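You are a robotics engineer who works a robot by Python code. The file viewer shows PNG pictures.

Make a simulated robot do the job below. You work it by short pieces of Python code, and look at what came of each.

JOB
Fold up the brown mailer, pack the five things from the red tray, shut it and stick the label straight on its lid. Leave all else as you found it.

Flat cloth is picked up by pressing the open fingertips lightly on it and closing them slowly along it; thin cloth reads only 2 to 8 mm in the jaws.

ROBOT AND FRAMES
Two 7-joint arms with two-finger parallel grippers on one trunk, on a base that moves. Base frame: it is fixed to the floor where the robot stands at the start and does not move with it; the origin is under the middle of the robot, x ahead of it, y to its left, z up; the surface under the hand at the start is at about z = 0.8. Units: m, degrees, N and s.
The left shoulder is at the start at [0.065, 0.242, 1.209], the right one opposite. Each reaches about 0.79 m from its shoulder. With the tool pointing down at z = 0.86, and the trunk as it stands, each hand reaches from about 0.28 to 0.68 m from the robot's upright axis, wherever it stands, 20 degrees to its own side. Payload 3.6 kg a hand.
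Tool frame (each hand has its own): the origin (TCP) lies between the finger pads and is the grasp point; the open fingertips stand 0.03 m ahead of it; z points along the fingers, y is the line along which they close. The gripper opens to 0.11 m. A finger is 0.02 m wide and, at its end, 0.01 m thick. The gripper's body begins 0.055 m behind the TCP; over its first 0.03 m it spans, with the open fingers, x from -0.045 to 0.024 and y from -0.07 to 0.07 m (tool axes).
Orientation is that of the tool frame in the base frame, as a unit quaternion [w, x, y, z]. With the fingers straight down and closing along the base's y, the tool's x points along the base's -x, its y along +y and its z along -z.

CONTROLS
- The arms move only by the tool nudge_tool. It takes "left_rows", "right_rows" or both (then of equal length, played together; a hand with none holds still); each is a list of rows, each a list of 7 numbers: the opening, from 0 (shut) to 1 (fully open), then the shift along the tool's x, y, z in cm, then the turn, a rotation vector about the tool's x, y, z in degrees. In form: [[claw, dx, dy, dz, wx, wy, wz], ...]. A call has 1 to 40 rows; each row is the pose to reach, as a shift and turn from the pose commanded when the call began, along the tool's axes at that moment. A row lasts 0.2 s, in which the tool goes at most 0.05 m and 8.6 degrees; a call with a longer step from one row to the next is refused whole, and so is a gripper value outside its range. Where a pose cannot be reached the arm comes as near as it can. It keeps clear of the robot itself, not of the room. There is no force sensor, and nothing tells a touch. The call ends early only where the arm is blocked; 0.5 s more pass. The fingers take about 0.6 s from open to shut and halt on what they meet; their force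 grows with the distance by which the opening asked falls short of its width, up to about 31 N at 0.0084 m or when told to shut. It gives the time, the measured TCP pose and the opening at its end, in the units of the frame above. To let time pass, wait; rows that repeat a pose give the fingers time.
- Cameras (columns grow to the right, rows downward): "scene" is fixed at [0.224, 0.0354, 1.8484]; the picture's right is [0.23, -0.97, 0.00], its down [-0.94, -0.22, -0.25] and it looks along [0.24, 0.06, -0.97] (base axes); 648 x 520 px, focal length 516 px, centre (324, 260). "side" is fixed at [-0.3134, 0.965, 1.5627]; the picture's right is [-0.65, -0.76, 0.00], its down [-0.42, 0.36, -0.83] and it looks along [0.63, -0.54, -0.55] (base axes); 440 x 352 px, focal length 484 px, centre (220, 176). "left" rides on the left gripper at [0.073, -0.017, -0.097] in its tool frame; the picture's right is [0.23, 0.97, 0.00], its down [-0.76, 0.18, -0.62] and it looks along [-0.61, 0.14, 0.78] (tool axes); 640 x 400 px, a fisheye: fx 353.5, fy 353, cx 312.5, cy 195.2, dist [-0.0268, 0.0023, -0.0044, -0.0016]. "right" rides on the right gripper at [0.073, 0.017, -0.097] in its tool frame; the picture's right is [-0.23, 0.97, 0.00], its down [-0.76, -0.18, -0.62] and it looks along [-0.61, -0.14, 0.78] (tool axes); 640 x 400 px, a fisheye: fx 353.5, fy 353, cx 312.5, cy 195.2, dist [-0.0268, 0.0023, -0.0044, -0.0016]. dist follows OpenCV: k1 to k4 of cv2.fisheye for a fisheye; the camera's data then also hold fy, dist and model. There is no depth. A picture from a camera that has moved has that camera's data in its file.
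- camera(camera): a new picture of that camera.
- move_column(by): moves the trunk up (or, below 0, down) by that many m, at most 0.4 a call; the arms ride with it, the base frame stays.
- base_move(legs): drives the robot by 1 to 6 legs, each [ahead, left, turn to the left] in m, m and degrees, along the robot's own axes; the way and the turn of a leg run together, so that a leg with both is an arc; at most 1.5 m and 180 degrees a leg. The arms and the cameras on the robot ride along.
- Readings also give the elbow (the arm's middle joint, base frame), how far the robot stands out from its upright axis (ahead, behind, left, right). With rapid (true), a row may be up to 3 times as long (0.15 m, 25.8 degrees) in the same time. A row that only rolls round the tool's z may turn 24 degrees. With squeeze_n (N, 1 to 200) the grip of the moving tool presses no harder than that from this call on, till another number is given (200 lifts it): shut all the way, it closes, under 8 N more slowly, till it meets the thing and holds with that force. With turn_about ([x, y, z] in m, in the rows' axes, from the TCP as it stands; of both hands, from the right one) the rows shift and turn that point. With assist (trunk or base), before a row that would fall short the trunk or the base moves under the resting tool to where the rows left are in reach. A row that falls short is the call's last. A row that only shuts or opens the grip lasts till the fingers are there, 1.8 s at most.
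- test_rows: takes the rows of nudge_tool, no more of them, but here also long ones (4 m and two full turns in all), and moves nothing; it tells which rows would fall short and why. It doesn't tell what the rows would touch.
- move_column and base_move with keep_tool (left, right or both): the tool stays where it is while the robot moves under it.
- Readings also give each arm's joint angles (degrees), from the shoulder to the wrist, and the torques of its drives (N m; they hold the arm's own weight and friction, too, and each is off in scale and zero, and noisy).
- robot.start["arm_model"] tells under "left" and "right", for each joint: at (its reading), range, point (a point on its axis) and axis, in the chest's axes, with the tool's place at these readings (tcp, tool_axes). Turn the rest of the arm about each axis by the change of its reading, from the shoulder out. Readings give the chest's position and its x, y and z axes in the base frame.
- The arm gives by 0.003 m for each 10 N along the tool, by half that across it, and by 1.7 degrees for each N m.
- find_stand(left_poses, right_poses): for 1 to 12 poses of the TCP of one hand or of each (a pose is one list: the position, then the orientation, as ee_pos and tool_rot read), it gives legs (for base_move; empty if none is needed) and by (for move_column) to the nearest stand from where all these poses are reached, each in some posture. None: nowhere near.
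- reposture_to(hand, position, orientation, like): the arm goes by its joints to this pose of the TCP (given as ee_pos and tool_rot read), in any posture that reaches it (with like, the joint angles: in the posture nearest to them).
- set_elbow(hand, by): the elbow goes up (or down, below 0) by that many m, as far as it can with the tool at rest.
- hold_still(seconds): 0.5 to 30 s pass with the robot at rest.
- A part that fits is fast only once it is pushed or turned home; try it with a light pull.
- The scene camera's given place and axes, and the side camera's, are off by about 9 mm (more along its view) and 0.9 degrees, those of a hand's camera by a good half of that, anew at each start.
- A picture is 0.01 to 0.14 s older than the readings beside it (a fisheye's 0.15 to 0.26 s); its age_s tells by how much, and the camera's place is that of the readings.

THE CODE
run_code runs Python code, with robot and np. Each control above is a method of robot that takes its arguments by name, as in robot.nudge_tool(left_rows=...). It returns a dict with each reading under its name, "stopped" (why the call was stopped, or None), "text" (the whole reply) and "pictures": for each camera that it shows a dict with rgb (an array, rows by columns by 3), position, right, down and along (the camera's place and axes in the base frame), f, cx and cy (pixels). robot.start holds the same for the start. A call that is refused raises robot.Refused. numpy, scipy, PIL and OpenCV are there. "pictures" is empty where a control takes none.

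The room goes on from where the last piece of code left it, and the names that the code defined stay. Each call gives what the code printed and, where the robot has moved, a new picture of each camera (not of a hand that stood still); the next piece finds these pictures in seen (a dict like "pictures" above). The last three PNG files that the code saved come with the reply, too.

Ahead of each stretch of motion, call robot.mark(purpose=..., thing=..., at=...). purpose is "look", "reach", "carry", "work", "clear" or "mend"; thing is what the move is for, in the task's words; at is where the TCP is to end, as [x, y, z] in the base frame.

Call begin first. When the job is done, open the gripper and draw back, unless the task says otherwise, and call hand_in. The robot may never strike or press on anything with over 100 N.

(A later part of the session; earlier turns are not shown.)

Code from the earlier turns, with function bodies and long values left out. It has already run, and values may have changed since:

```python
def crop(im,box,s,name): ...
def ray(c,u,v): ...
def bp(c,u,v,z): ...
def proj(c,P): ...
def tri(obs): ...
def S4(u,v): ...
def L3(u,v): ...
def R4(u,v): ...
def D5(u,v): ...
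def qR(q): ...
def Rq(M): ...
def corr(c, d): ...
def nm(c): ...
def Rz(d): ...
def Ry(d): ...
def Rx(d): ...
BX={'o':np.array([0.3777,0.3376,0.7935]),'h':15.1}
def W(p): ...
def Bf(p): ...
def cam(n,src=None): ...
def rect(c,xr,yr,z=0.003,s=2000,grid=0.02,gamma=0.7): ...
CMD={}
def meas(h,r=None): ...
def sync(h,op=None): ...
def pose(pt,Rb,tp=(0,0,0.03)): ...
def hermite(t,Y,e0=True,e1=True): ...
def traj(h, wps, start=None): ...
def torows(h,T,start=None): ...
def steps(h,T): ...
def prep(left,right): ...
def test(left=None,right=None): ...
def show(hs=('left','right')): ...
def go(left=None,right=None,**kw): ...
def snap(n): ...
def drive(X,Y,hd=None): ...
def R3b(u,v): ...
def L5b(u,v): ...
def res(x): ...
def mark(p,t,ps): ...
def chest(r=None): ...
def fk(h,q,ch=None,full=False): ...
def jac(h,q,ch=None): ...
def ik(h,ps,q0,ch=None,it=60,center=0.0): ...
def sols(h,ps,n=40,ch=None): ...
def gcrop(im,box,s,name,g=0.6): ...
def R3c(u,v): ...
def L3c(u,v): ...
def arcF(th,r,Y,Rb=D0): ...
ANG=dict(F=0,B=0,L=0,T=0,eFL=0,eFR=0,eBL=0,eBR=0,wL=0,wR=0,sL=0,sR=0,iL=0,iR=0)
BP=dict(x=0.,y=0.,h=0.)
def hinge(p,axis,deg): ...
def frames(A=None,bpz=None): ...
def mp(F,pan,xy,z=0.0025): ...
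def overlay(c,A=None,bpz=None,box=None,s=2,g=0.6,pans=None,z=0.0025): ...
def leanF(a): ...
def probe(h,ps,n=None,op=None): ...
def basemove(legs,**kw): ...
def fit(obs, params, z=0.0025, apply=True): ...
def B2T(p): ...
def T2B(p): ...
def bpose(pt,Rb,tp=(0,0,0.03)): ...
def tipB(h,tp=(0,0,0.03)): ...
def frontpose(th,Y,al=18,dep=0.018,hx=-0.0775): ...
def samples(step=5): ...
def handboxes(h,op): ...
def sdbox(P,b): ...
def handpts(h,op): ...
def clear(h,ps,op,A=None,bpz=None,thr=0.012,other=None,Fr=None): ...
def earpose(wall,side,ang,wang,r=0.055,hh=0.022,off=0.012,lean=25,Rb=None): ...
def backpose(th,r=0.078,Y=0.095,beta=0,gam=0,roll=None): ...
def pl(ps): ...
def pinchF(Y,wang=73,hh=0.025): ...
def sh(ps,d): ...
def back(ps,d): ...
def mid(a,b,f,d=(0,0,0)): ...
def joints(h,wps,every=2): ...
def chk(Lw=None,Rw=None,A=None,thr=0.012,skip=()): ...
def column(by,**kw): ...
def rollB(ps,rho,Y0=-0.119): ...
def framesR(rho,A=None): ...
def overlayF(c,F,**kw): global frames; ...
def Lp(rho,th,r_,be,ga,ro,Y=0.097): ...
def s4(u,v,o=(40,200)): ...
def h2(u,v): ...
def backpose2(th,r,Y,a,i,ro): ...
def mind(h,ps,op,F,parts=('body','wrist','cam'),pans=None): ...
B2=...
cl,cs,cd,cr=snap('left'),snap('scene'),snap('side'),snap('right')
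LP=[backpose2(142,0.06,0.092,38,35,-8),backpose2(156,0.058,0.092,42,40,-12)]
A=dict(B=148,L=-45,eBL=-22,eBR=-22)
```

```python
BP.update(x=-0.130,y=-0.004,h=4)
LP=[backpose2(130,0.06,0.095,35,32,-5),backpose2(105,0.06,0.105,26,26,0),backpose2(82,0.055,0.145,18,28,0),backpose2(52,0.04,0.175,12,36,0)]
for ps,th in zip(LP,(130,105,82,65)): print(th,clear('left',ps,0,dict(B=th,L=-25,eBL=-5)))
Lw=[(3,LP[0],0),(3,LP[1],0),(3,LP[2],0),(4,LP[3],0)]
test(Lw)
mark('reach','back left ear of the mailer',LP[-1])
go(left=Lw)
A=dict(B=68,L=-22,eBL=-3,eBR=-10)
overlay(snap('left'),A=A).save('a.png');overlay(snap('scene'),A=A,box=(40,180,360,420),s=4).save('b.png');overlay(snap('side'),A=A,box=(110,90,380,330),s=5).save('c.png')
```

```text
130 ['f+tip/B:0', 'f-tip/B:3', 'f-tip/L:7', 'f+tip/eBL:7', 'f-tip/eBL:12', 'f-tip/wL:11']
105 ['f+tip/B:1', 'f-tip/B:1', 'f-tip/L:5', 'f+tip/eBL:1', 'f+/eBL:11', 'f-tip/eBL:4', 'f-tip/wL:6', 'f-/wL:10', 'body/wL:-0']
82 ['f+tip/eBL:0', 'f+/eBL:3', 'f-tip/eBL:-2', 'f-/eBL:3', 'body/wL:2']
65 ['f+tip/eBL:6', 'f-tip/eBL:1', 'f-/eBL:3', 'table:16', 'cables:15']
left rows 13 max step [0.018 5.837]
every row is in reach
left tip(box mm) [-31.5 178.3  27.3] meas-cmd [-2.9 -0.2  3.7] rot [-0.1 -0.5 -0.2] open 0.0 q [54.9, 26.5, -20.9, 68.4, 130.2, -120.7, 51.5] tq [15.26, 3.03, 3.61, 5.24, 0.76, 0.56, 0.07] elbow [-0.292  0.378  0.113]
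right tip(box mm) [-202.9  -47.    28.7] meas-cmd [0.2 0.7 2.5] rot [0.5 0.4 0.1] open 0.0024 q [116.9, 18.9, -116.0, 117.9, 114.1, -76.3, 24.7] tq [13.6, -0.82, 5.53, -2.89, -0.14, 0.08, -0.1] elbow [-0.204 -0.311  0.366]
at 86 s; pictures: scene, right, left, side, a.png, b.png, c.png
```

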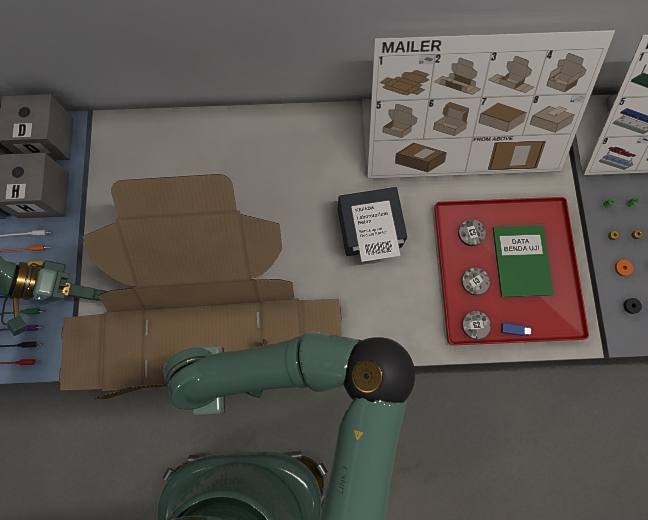

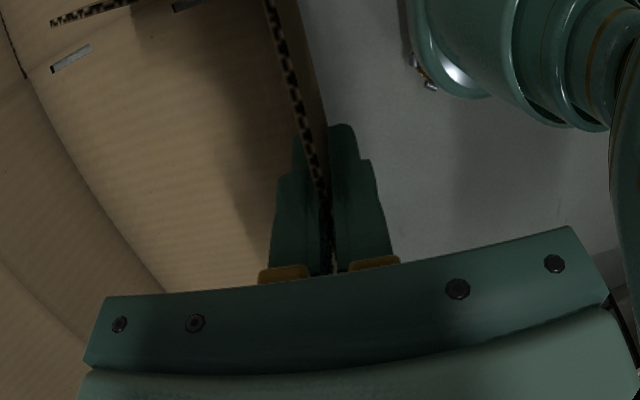

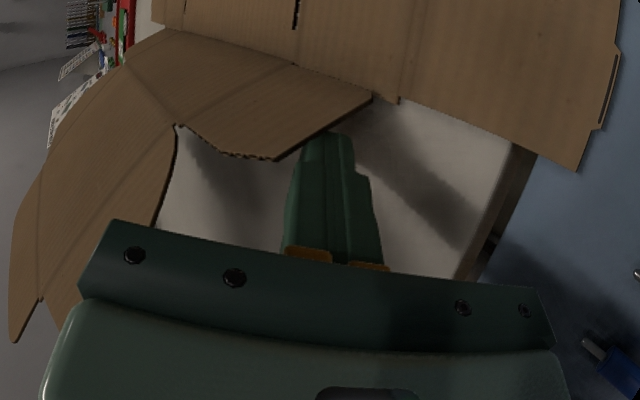

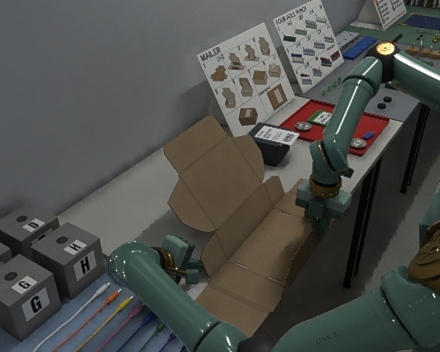

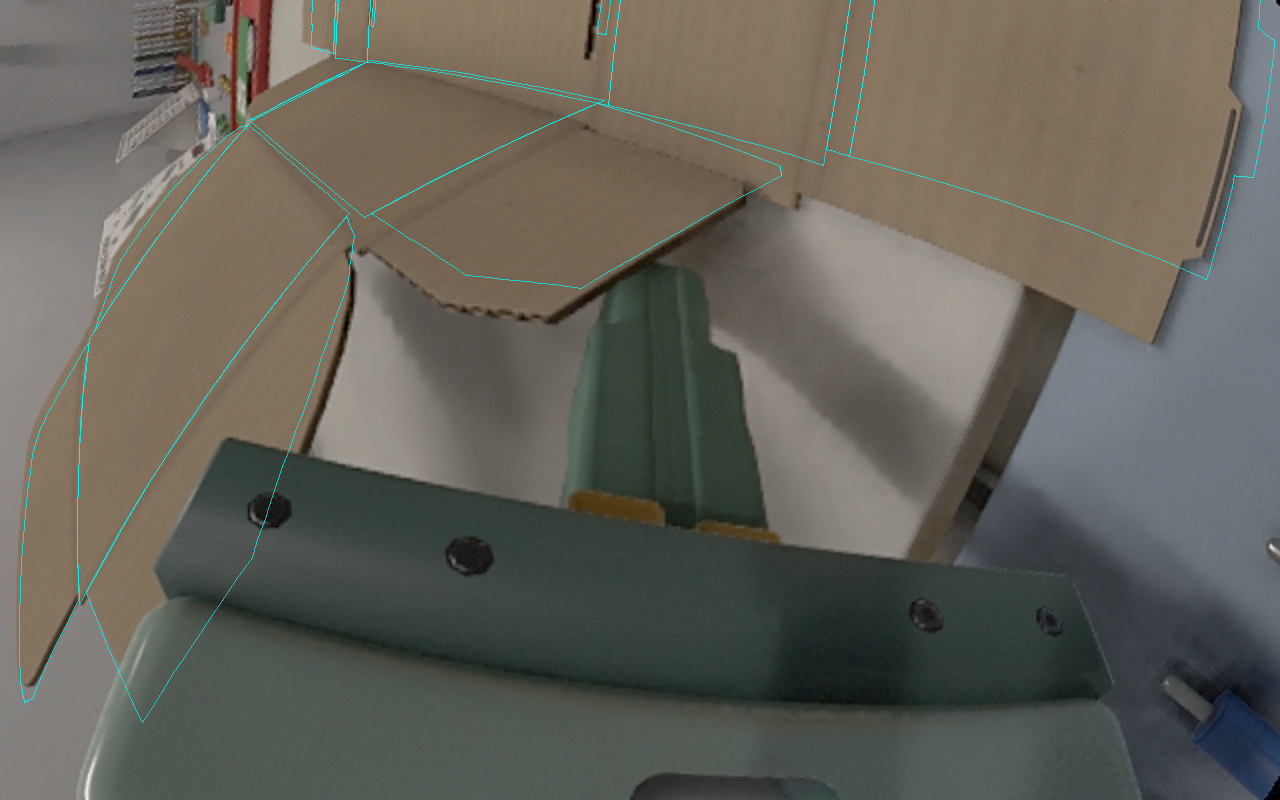

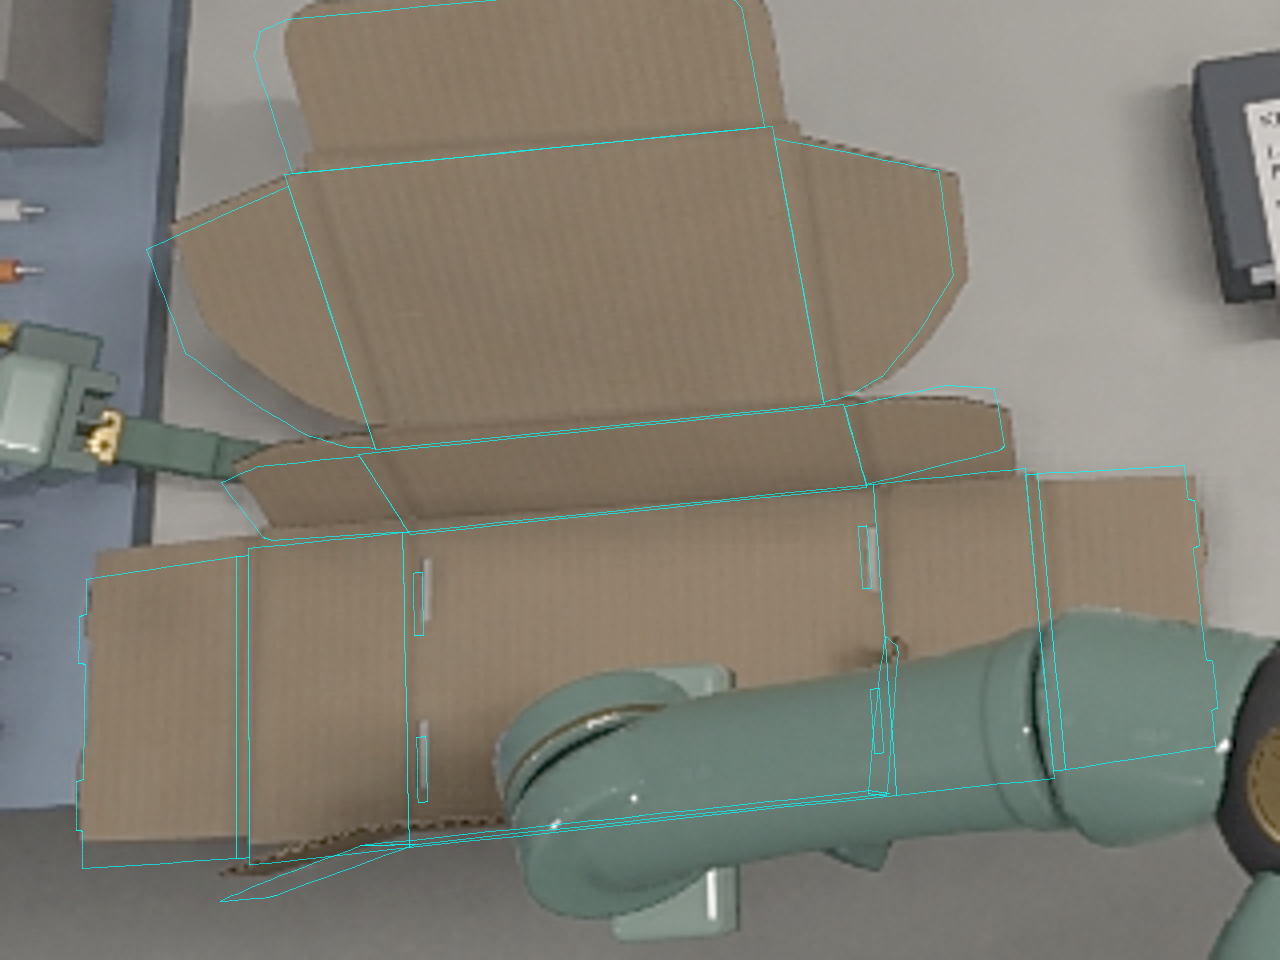

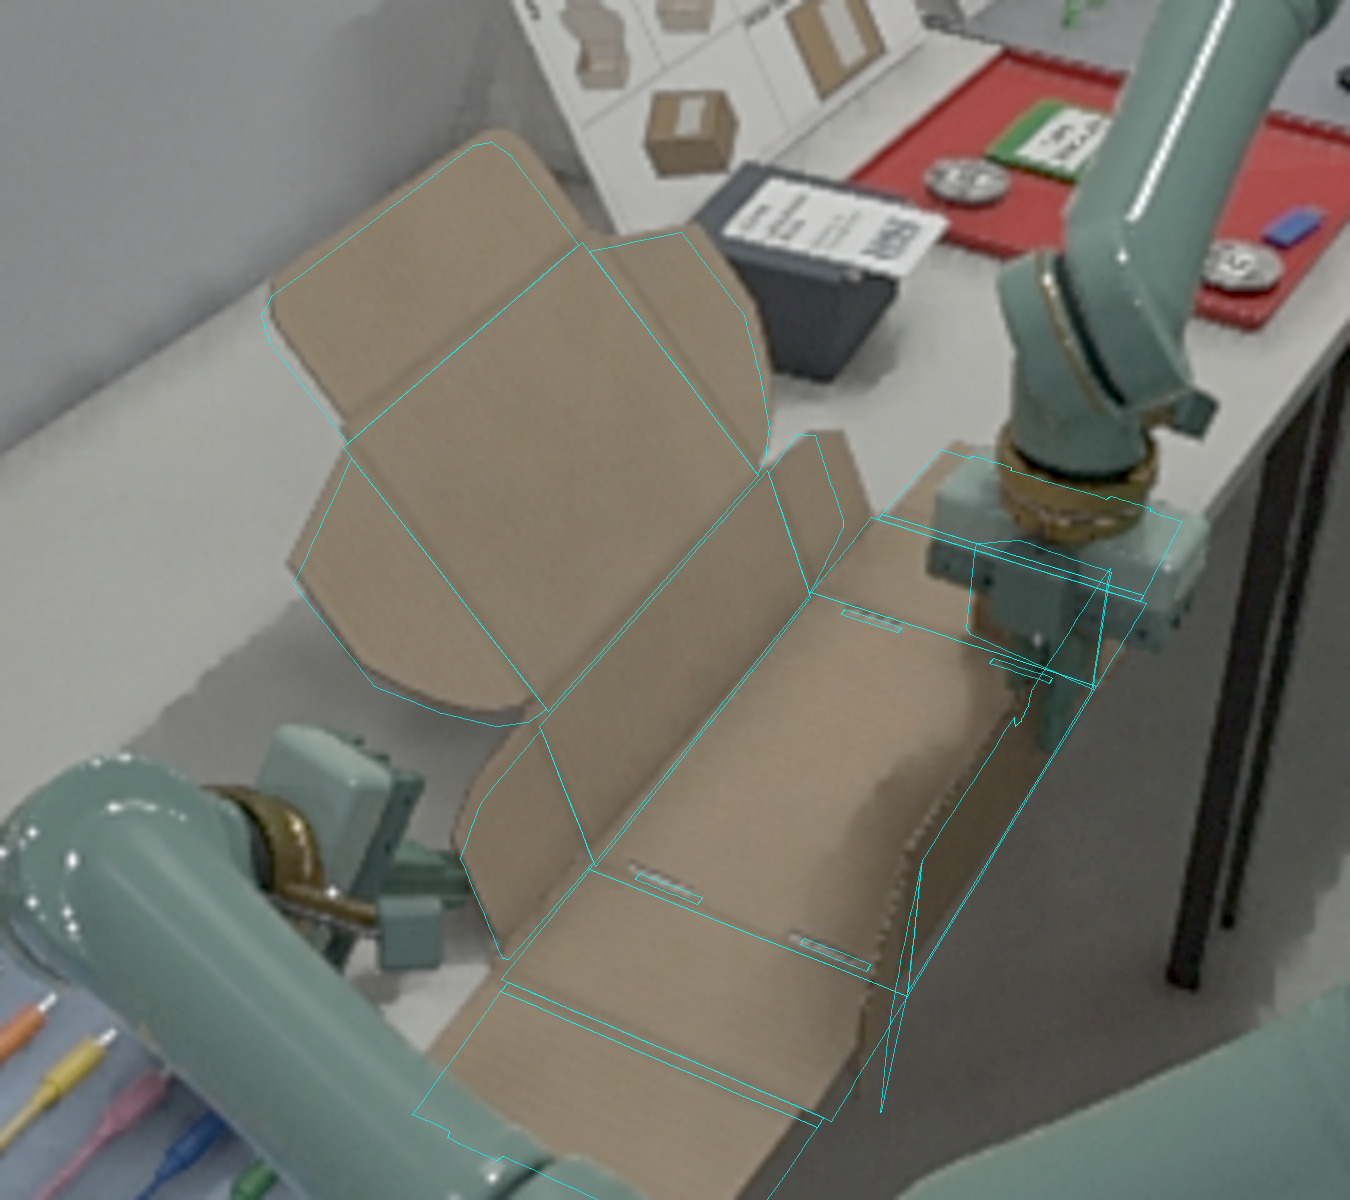

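```python
cl,cs,cd,cr=snap('left'),snap('scene'),snap('side'),snap('right')
ANG.update(B=66,L=-22,eBL=0,eBR=0,wL=0,wR=0)
o=(40,180)
fit([(cl,'base',(56.5,112),h2(591,57)),(cl,'iL',(70.5,277.3),h2(1152,343)),(cl,'sL',(77.5,196.5),h2(797,208)),(cl,'eBL',(136,188),h2(550,317)),(cl,'L',(156,107),h2(350,251)),
(cs,'iR',(70.5,-277.3),s4(1194,477,o)),(cs,'iL',(70.5,277.3),s4(97,551,o)),(cs,'iL',(-70.5,277.3),s4(82,839,o)),(cs,'wR',(274,-176),s4(958,174,o)),(cs,'wL',(274,176),s4(171,227,o)),(cs,'eBR',(136,-188),s4(1010,408,o)),(cs,'base',(56.5,-112),s4(873,527,o)),(cs,'base',(56.5,112),s4(427,559,o))],['x','y','h','B','L','eBL','eBR'])
def sideR(s,a,i,ro=0):
    # fingers point inward (s=+1: left hand), a: toward the robot, i: downward; camera toward the robot
    a,i,ro=np.radians([a,i,ro]);z=np.array([-np.sin(a)*np.cos(i),-s*np.cos(a)*np.cos(i),-np.sin(i)])
    hx=np.array([-np.cos(a),s*np.sin(a),0]);vx=np.cross(z,hx);vx*=np.sign(vx[2]);xx=hx*np.cos(ro)+vx*np.sin(ro)
    return np.array([xx,np.cross(z,xx),z]).T
EB=[(15,12,36,0.057),(45,10,38,0.055),(75,4,40,0.055),(105,-6,43,0.055),(135,-16,46,0.055),(160,-26,48,0.055)]
LP=[earpose('B','L',e,66,r=r_,hh=0.025,off=0.011,Rb=sideR(1,a,i)) for e,a,i,r_ in EB]
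for b,ps in zip(EB,LP): print(b,clear('left',ps,0,dict(eBL=b[0]),other=CMD['right']))
test([(2,p,0) for p in LP])
```

```text
{'x': np.float64(-126.2), 'y': np.float64(-6.3), 'h': np.float64(1.9), 'B': np.float64(64.1), 'L': np.float64(-14.8), 'eBL': np.float64(2.5), 'eBR': np.float64(-0.2)} res [-0.5  0.5  0.2  0.5 -0.9 -0.7  2.2 -0.4  0.3 -0.1  0.4  0.1  0.2 -0.   0.2 -0.1  0.5  0.  -1.2 -0.5  0.3 -0.  -0.3 -0.1 -0.  -0.6]
(15, 12, 36, 0.057) ['f+tip/eBL:1', 'f-tip/eBL:-3', 'f-/eBL:1']
(45, 10, 38, 0.055) ['f+tip/eBL:5', 'f-tip/eBL:-2', 'f-/eBL:8']
(75, 4, 40, 0.055) ['f+tip/eBL:8', 'f-tip/eBL:1']
(105, -6, 43, 0.055) ['f+tip/eBL:9', 'f-tip/eBL:3']
(135, -16, 46, 0.055) ['f+tip/eBL:7', 'f-tip/eBL:3']
(160, -26, 48, 0.055) ['f+tip/eBL:5', 'f-tip/eBL:3']
left rows 12 max step [0.016 6.375]
every row is in reach
at 86 s; pictures: scene, side
```

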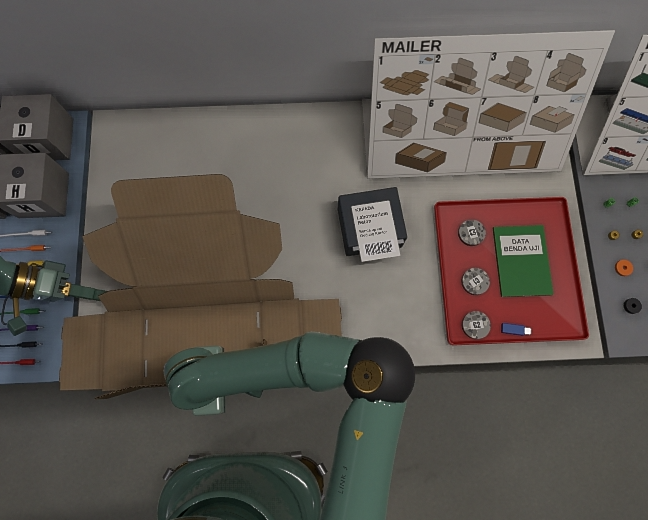

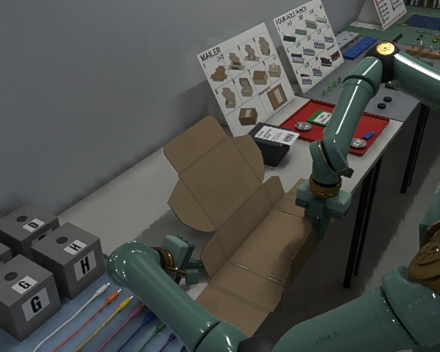

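```python
EB=[(15,12,36,0.057),(45,10,38,0.055),(75,4,40,0.055),(105,-6,43,0.055),(135,-16,46,0.055),(168,-26,48,0.055)]
LP=[earpose('B','L',e,w,r=r_,hh=0.025,off=0.011,Rb=sideR(1,a,i)) for (e,a,i,r_),w in zip(EB,(67,68,67,65,63,62))]
BPs=dict(BP);BP.update(x=-0.127,y=-0.005,h=2);pin80=pinchF(-0.04,80);BP.update(BPs)
mark('work','back left ear of the mailer',LP[-1])
go(left=[(2,p,0) for p in LP[:-1]]+[(3,LP[-1],0)],right=[(5,pin80,0)])
ANG['F']=80
A=dict(B=63,eBL=162)
overlay(snap('left'),A=A).save('a.png');overlay(snap('scene'),A=A,box=(40,180,360,420),s=4).save('b.png')
```

```text
left tip(box mm) [-61.1  57.8  35.4] meas-cmd [-2.4 -2.1  1.7] rot [-0.1  0.1  0.1] open 0.0 q [41.9, 19.1, -28.0, 110.0, 81.8, -101.5, 103.0] tq [12.49, 0.36, 3.53, 5.27, 0.2, 0.62, 0.07] elbow [-0.336  0.34   0.057]
right tip(box mm) [-206.5  -48.7   26. ] meas-cmd [ 0.9 -0.8  0.2] rot [ 0.5  0.4 -0.4] open 0.0024 q [119.2, 17.1, -118.5, 126.0, 100.1, -75.8, 39.5] tq [13.04, -1.82, 5.12, -2.08, -0.22, -0.14, -0.26] elbow [-0.208 -0.304  0.383]
at 89 s; pictures: scene, right, left, side, a.png, b.png
```

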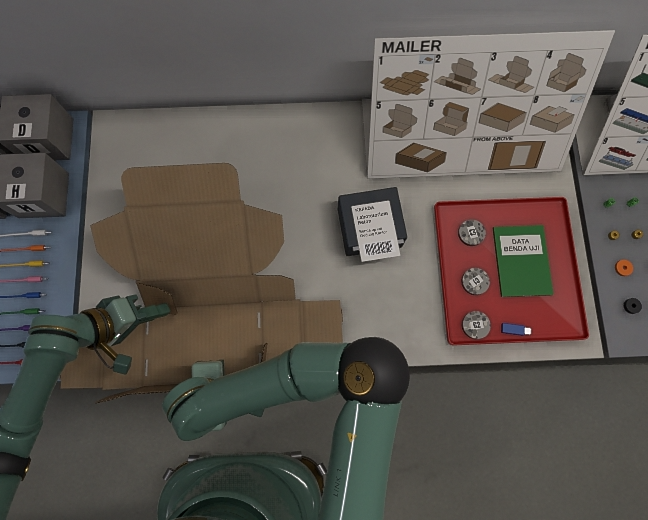

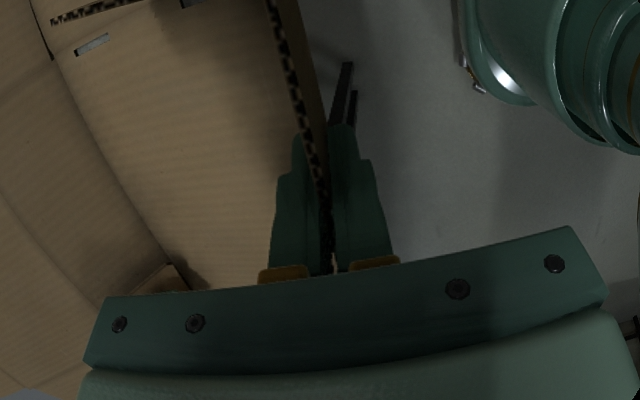

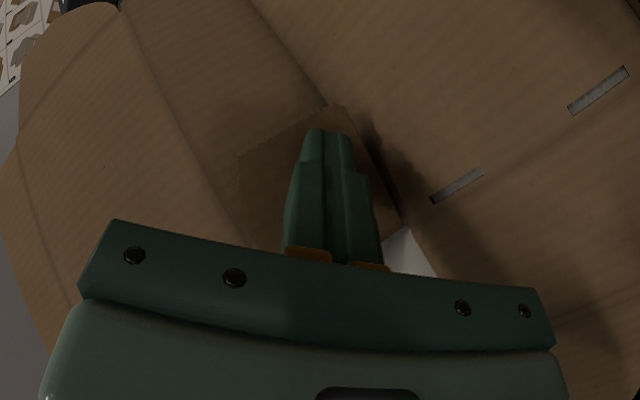

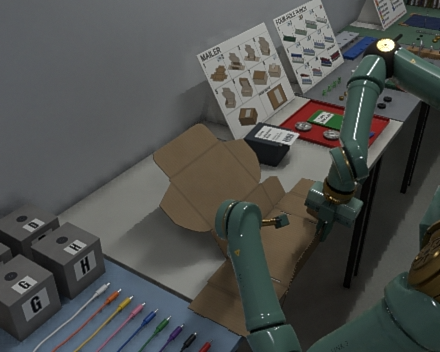

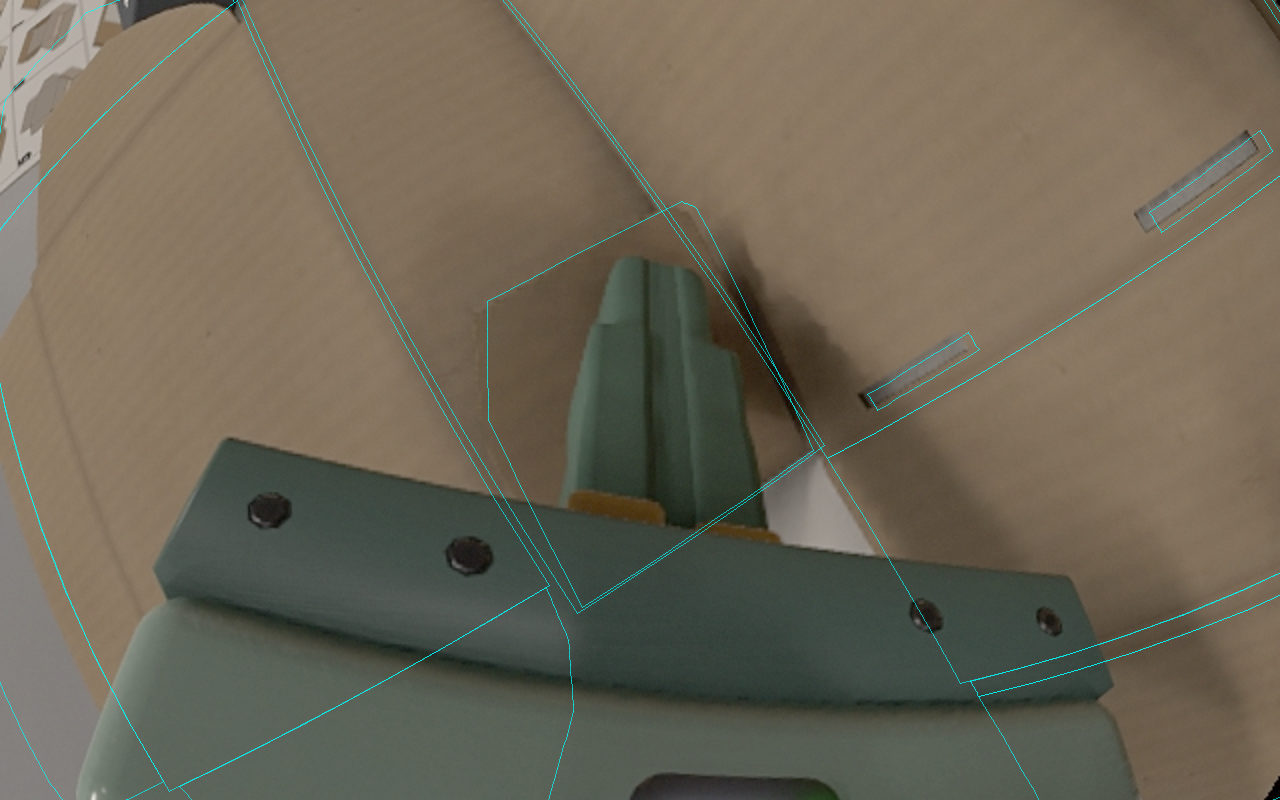

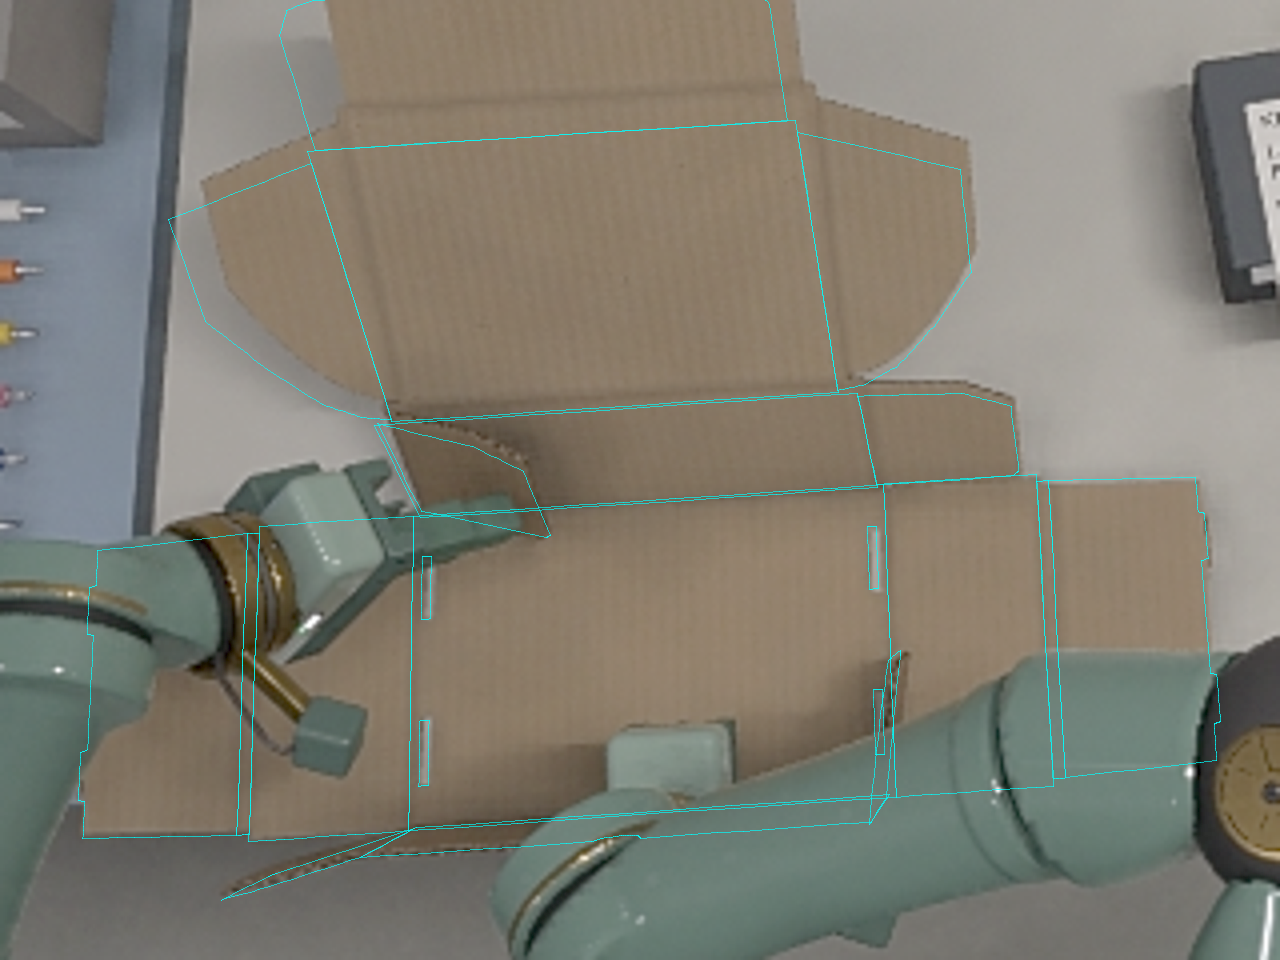

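```python
ANG.update(B=61,L=-17,eBL=78)
Lw=[(2,earpose('B','L',135,62,hh=0.025,off=0.011,Rb=sideR(1,-22,49)),0),(2,earpose('B','L',100,62,hh=0.025,off=0.011,Rb=sideR(1,-18,52)),0),
(3,bpose([0.0,0.185,0.05],sideR(1,-16,56)),0),(3,bpose([-0.08,0.218,0.035],sideR(1,-18,60)),0),(3,earpose('F','L',-28,80,r=0.062,lean=28),0)]
Lw2=[(2,earpose('F','L',a,80,lean=28),0) for a in(0,30,60,90,125)]+[(3,earpose('F','L',162,80,lean=28),0)]
chk(Lw,A=lambda i:dict(eBL=[150,135,118,100,85][i] if i<5 else 78),skip='table')
for a in(0,30,60,90,125,162): print(a,clear('left',earpose('F','L',a,80,lean=28),0,dict(eFL=a),other=CMD['right']))
test(Lw+Lw2);joints('left',Lw+Lw2,3)
```

```text
1 left ['f+tip/eBL:1', 'f-tip/eBL:-1']
2 left ['f+tip/eBL:7', 'f-tip/eBL:4']
3 left ['f+tip/eBL:8', 'f-tip/eBL:2']
4 left ['f+tip/eBL:8', 'f-tip/eBL:1']
5 left ['f-tip/eBL:7']
11 left ['f-tip/eFL:8']
12 left ['f+tip/eFL:3', 'f+/eFL:8', 'f-tip/eFL:2', 'f-/eFL:0']
13 left ['f+tip/eFL:11', 'f+/eFL:10', 'f-/eFL:10']
0 ['f+tip/eFL:1', 'f+/eFL:-0', 'f-tip/eFL:1', 'f-/eFL:-0']
30 ['f+tip/eFL:3', 'f+/eFL:8', 'f-tip/eFL:-1', 'f-/eFL:2']
60 ['f+tip/eFL:6', 'f-tip/eFL:-1', 'f-/eFL:5']
90 ['f+tip/eFL:11', 'f-tip/eFL:3', 'f-/eFL:10']
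125 ['f+tip/eFL:6', 'f-tip/eFL:-0', 'f-/eFL:4']
162 ['f+tip/eFL:2', 'f+/eFL:5', 'f-tip/eFL:-0', 'f-/eFL:1']
left rows 26 max step [0.034 9.859]
left hand would fall short: row 12, 13 (row 12: joint 4 at its end (1 is at the shoulder); short by 0.007 m and 2.0 degrees; another posture of the arm reaches the last pose; with assist the robot looks for a place from which the rows are in reach)
left 0 [ 44.  23. -30. 111.  85. -99. 103.] 0.0 [-0.33  0.36  0.07]
left 3 [ 50.  38. -37. 114.  98. -95.  99.] 0.0 [-0.33  0.42  0.11]
left 6 [ 49.  55. -39. 121. 106. -89.  94.] 0.0 [-0.37  0.49  0.16]
left 9 [ 39.  72. -39. 137. 100. -77.  97.] 0.0 [-0.43  0.54  0.21]
left 12 [ 40.  63. -49. 142.  86. -82.  93.] 0.02 [-0.41  0.52  0.17]
left 15 [ 48.  62. -50. 137.  93. -82.  88.] 0.0 [-0.39  0.51  0.18]
left 18 [ 56.  56. -55. 130.  96. -85.  88.] 0.0 [-0.36  0.49  0.18]
left 21 [ 63.  48. -61. 126.  93. -87.  94.] 0.0 [-0.32  0.46  0.17]
left 24 [ 66.  42. -67. 129.  88. -88. 103.] 0.0 [-0.3   0.44  0.17]
at 89 s; pictures: scene, side
```

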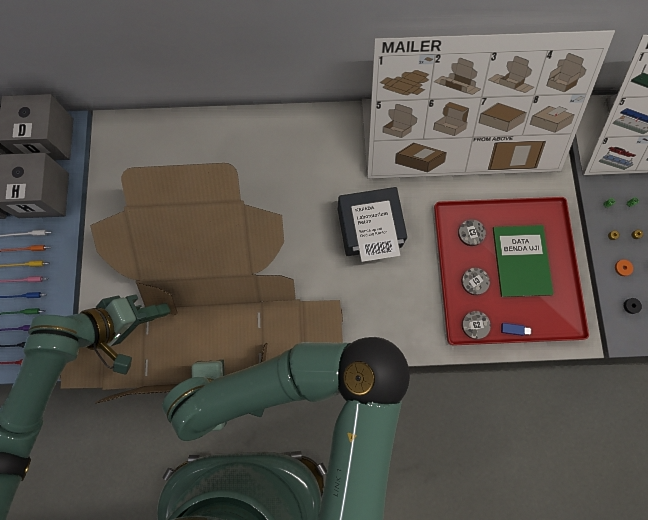

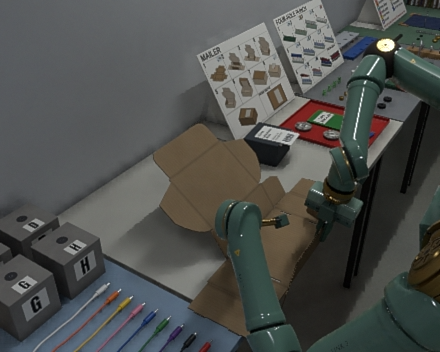

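```python
mark('reach','front left ear of the mailer',earpose('F','L',-28,80,r=0.062,lean=28))
go(left=Lw[:2]+[(4,bpose([0.0,0.185,0.05],sideR(1,-14,57)),0)])
column(0.08,keep_tool='both')
A=dict(B=61,eBL=78)
overlay(snap('left'),A=A).save('a.png');overlay(snap('scene'),A=A,box=(40,150,360,420),s=4).save('b.png')
```

```text
left tip(box mm) [-136.   175.4   51.6] meas-cmd [-3.8 -3.1  1.6] rot [-0. -0.  0.] open 0.0 q [39.0, 41.9, -21.7, 121.4, 109.5, -111.6, 99.6] tq [11.06, 5.29, 4.74, 3.29, 0.36, 0.36, 0.09] elbow [-0.374  0.448  0.106]
right tip(box mm) [-206.5  -48.5   26. ] meas-cmd [ 0.9 -0.7  0.2] rot [ 0.4  0.3 -0.2] open 0.0024 q [119.2, 17.2, -118.5, 126.1, 100.1, -75.8, 39.4] tq [12.56, -0.66, 4.93, -2.12, -0.34, 0.12, -0.18] elbow [-0.208 -0.304  0.383]
None [-0.1572, 0.1948, 1.1885] [[0.9554, 0.2572, -0.1452], [-0.26, 0.9656, 0.0], [0.1402, 0.0377, 0.9894]] [-0.305, 0.458]
left tip(box mm) [-136.2  175.    51.3] meas-cmd [-3.9 -3.5  1.3] rot [-0.   0.1 -0. ] open 0.0 q [28.2, 33.7, -20.7, 109.3, 97.3, -106.4, 83.7] tq [11.4, 5.09, 4.32, 5.0, 0.39, 0.39, 0.07] elbow [-0.418  0.411  0.146]
right tip(box mm) [-207.9  -48.    26.2] meas-cmd [-0.6 -0.2  0.4] rot [ 0.5  0.4 -0.1] open 0.0024 q [104.3, 14.7, -124.5, 115.4, 88.5, -69.9, 35.0] tq [12.55, -1.82, 4.67, -2.19, -0.28, 0.11, -0.2] elbow [-0.222 -0.294  0.403]
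at 93 s; pictures: scene, left, side, a.png, b.png
```

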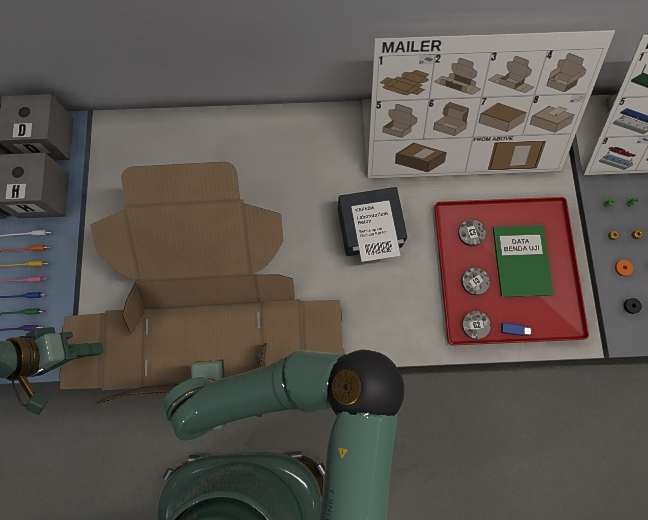

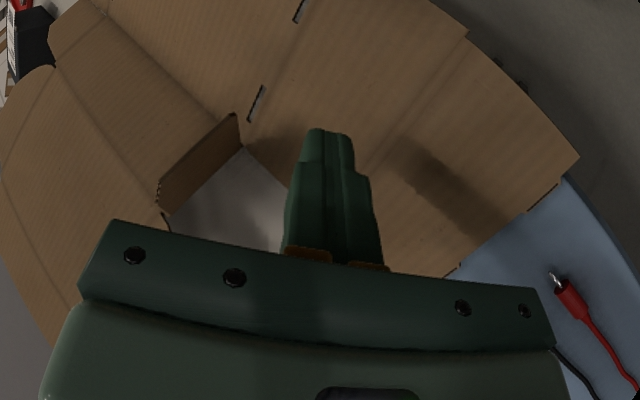

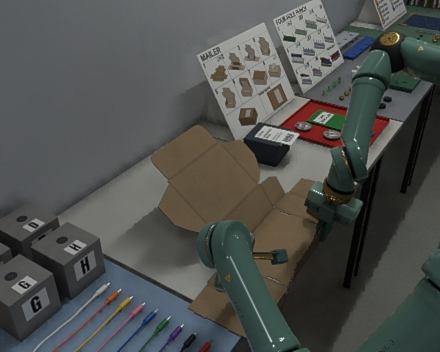

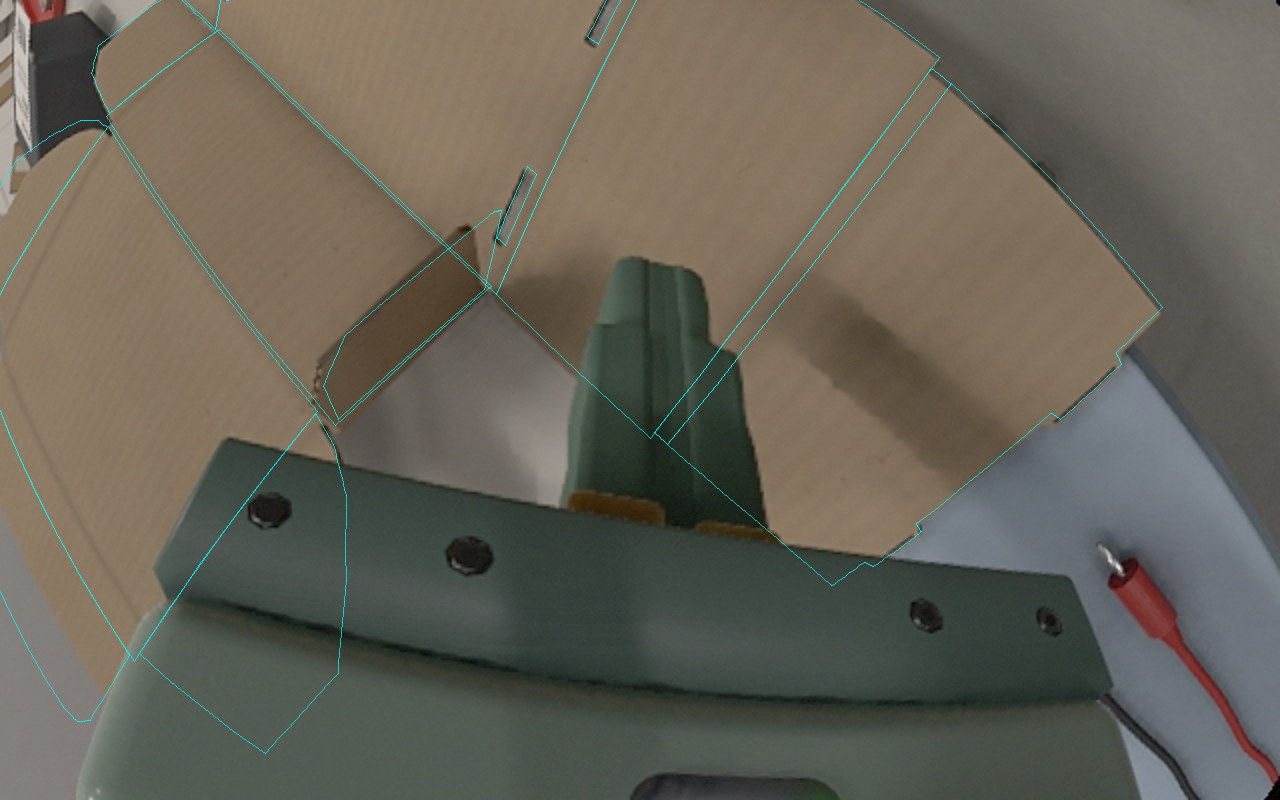

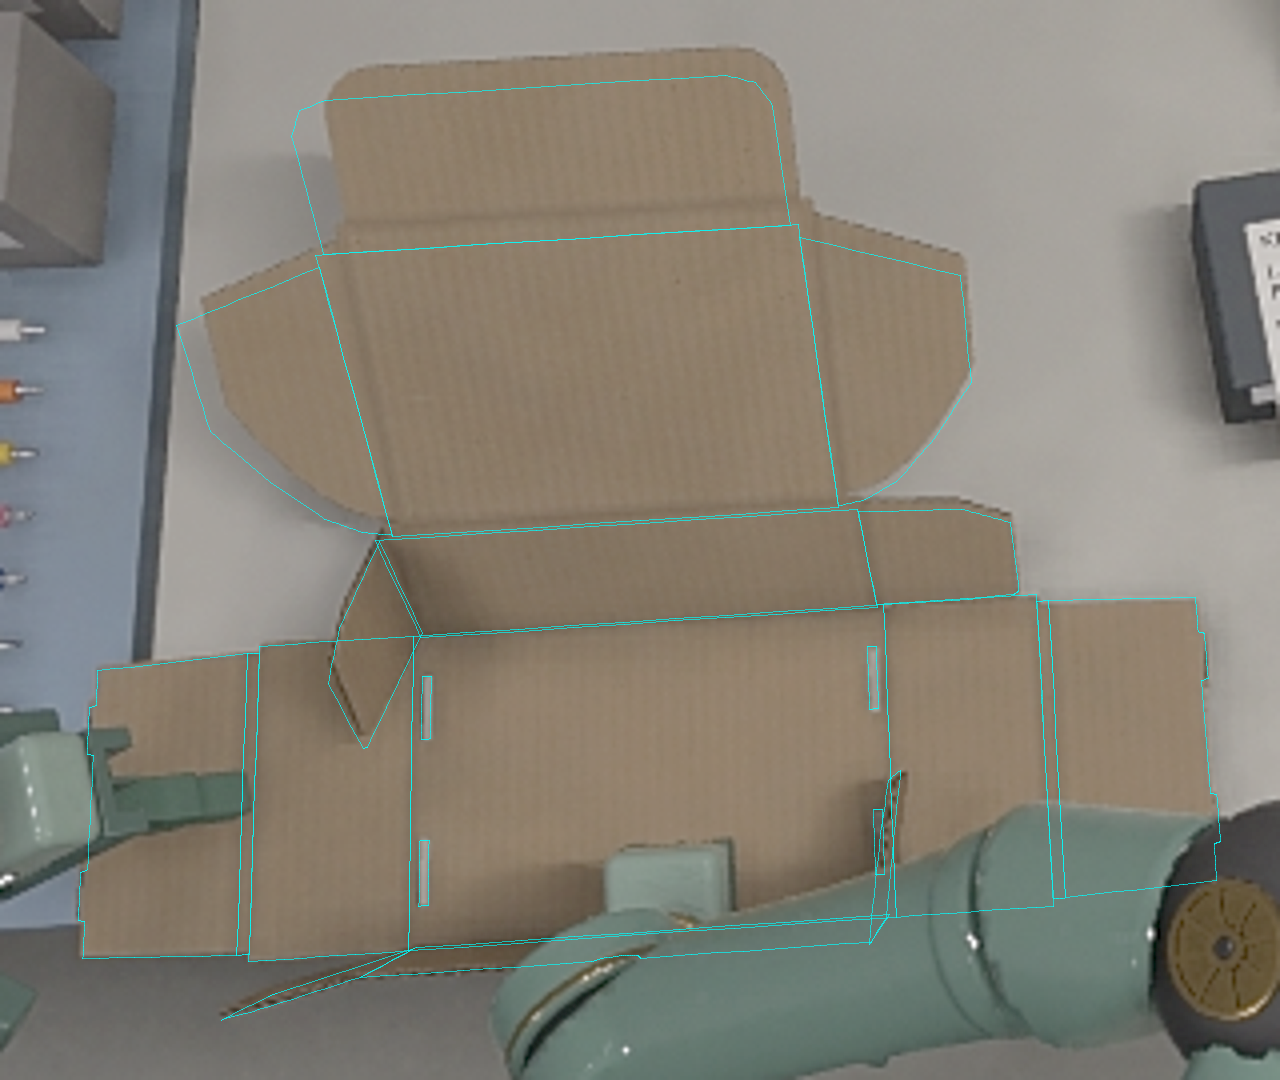

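```python
ANG.update(B=57,L=-21,eBL=80)
CMD['left'][0]=CMD['left'][0]+Rz(BX['h'])@np.array([-0.003,-0.0025,0.001])
Lw=[(3,bpose([-0.075,0.218,0.037],sideR(1,-16,60)),0),(2,bpose([-0.125,0.205,0.025],sideR(1,-18,60)),0),(2,earpose('F','L',-26,80,r=0.06,lean=28),0)]
Lw2=[(2,earpose('F','L',a,80,lean=28),0) for a in(0,30,60,90,125)]+[(3,earpose('F','L',162,80,lean=28),0)]
chk(Lw,skip='table');test(Lw+Lw2)
```

```text
6 left ['f-tip/eFL:11', 'f-/eFL:9']
7 left ['f+tip/eFL:8', 'f+/eFL:7', 'f-tip/eFL:10', 'f-/eFL:7']
left rows 20 max step [ 0.034 10.288]
every row is in reach
at 93 s; pictures: scene, side
```

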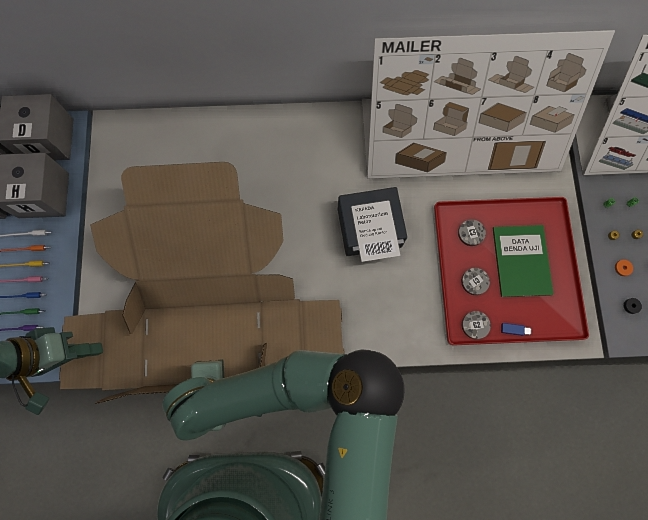

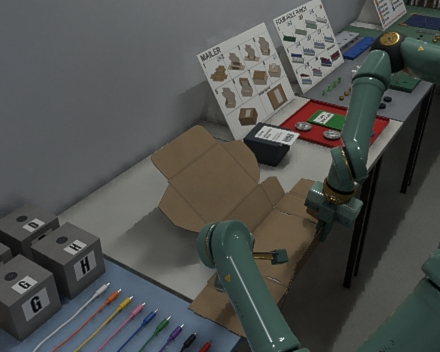

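```python
e0=earpose('F','L',-26,80,r=0.06,lean=28);L0=CMD['left'][:2]
def at(ps,pt): return (W(B2T(pt))-ps[1][:,2]*0.03,ps[1])
Lw=[(3,at(mid(L0,e0,0.45),[-0.075,0.218,0.037]),0),(2,at(mid(L0,e0,0.8),[-0.125,0.205,0.025]),0),(2,e0,0)]
chk(Lw,skip='table')
mark('work','front left ear of the mailer',Lw2[-1][1])
go(left=Lw+Lw2)
mark('clear','front left ear of the mailer',earpose('F','L',70,80,lean=20,hh=0.1))
Lw=[(2,earpose('F','L',125,80,lean=28),0),(2,earpose('F','L',92,80,lean=27,hh=0.035),0),(3,earpose('F','L',70,80,lean=20,hh=0.1),0.2)]
BPs=dict(BP);BP.update(x=-0.136,y=-0.005,h=0.3);pinN=pinchF(-0.04,78);BP.update(BPs)
go(left=Lw,right=[(5,CMD['right'][:2],0),(4,pinN,0)])
BP.update(x=-0.135,y=-0.006,h=0.2);ANG.update(F=78,eFL=81)
overlay(snap('left')).save('a.png');overlay(snap('scene'),box=(40,150,360,420),s=4).save('b.png')
```

```text
6 left ['f-/eFL:11']
7 left ['f+tip/eFL:8', 'f+/eFL:7', 'f-tip/eFL:10', 'f-/eFL:7']
left tip(box mm) [-181.3   59.2   28.1] meas-cmd [0.4 0.4 0.3] rot [-0.  -0.1  0.1] open 0.0 q [25.2, 19.6, -33.4, 116.7, 77.1, -110.2, 82.1] tq [9.78, 0.21, 3.01, 5.21, 0.42, 0.54, 0.04] elbow [-0.421  0.338  0.109]
right tip(box mm) [-207.3  -47.9   29.2] meas-cmd [ 0.1 -0.1  3.4] rot [ 0.5  0.4 -0.4] open 0.0024 q [103.9, 14.7, -124.7, 115.3, 88.1, -69.9, 35.3] tq [13.9, -2.08, 6.02, -1.12, -0.33, 0.14, -0.28] elbow [-0.223 -0.295  0.404]
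left tip(box mm) [-179.3  138.   108.9] meas-cmd [-0.3  0.4  0.9] rot [-0.1 -0.   0.2] open 0.0219 q [39.3, 35.0, -34.6, 126.1, 100.7, -124.2, 101.9] tq [11.35, 2.17, 4.32, 3.39, 0.07, 0.26, -0.01] elbow [-0.377  0.412  0.176]
right tip(box mm) [-218.3  -45.9   28. ] meas-cmd [ 0.1 -0.4  2.3] rot [ 0.4  0.3 -0.2] open 0.0024 q [104.0, 13.2, -125.4, 118.0, 84.9, -71.8, 42.9] tq [12.39, -2.6, 5.11, -1.14, 0.01, -0.23, -0.26] elbow [-0.225 -0.287  0.399]
at 99 s; pictures: scene, right, left, side, a.png, b.png
```

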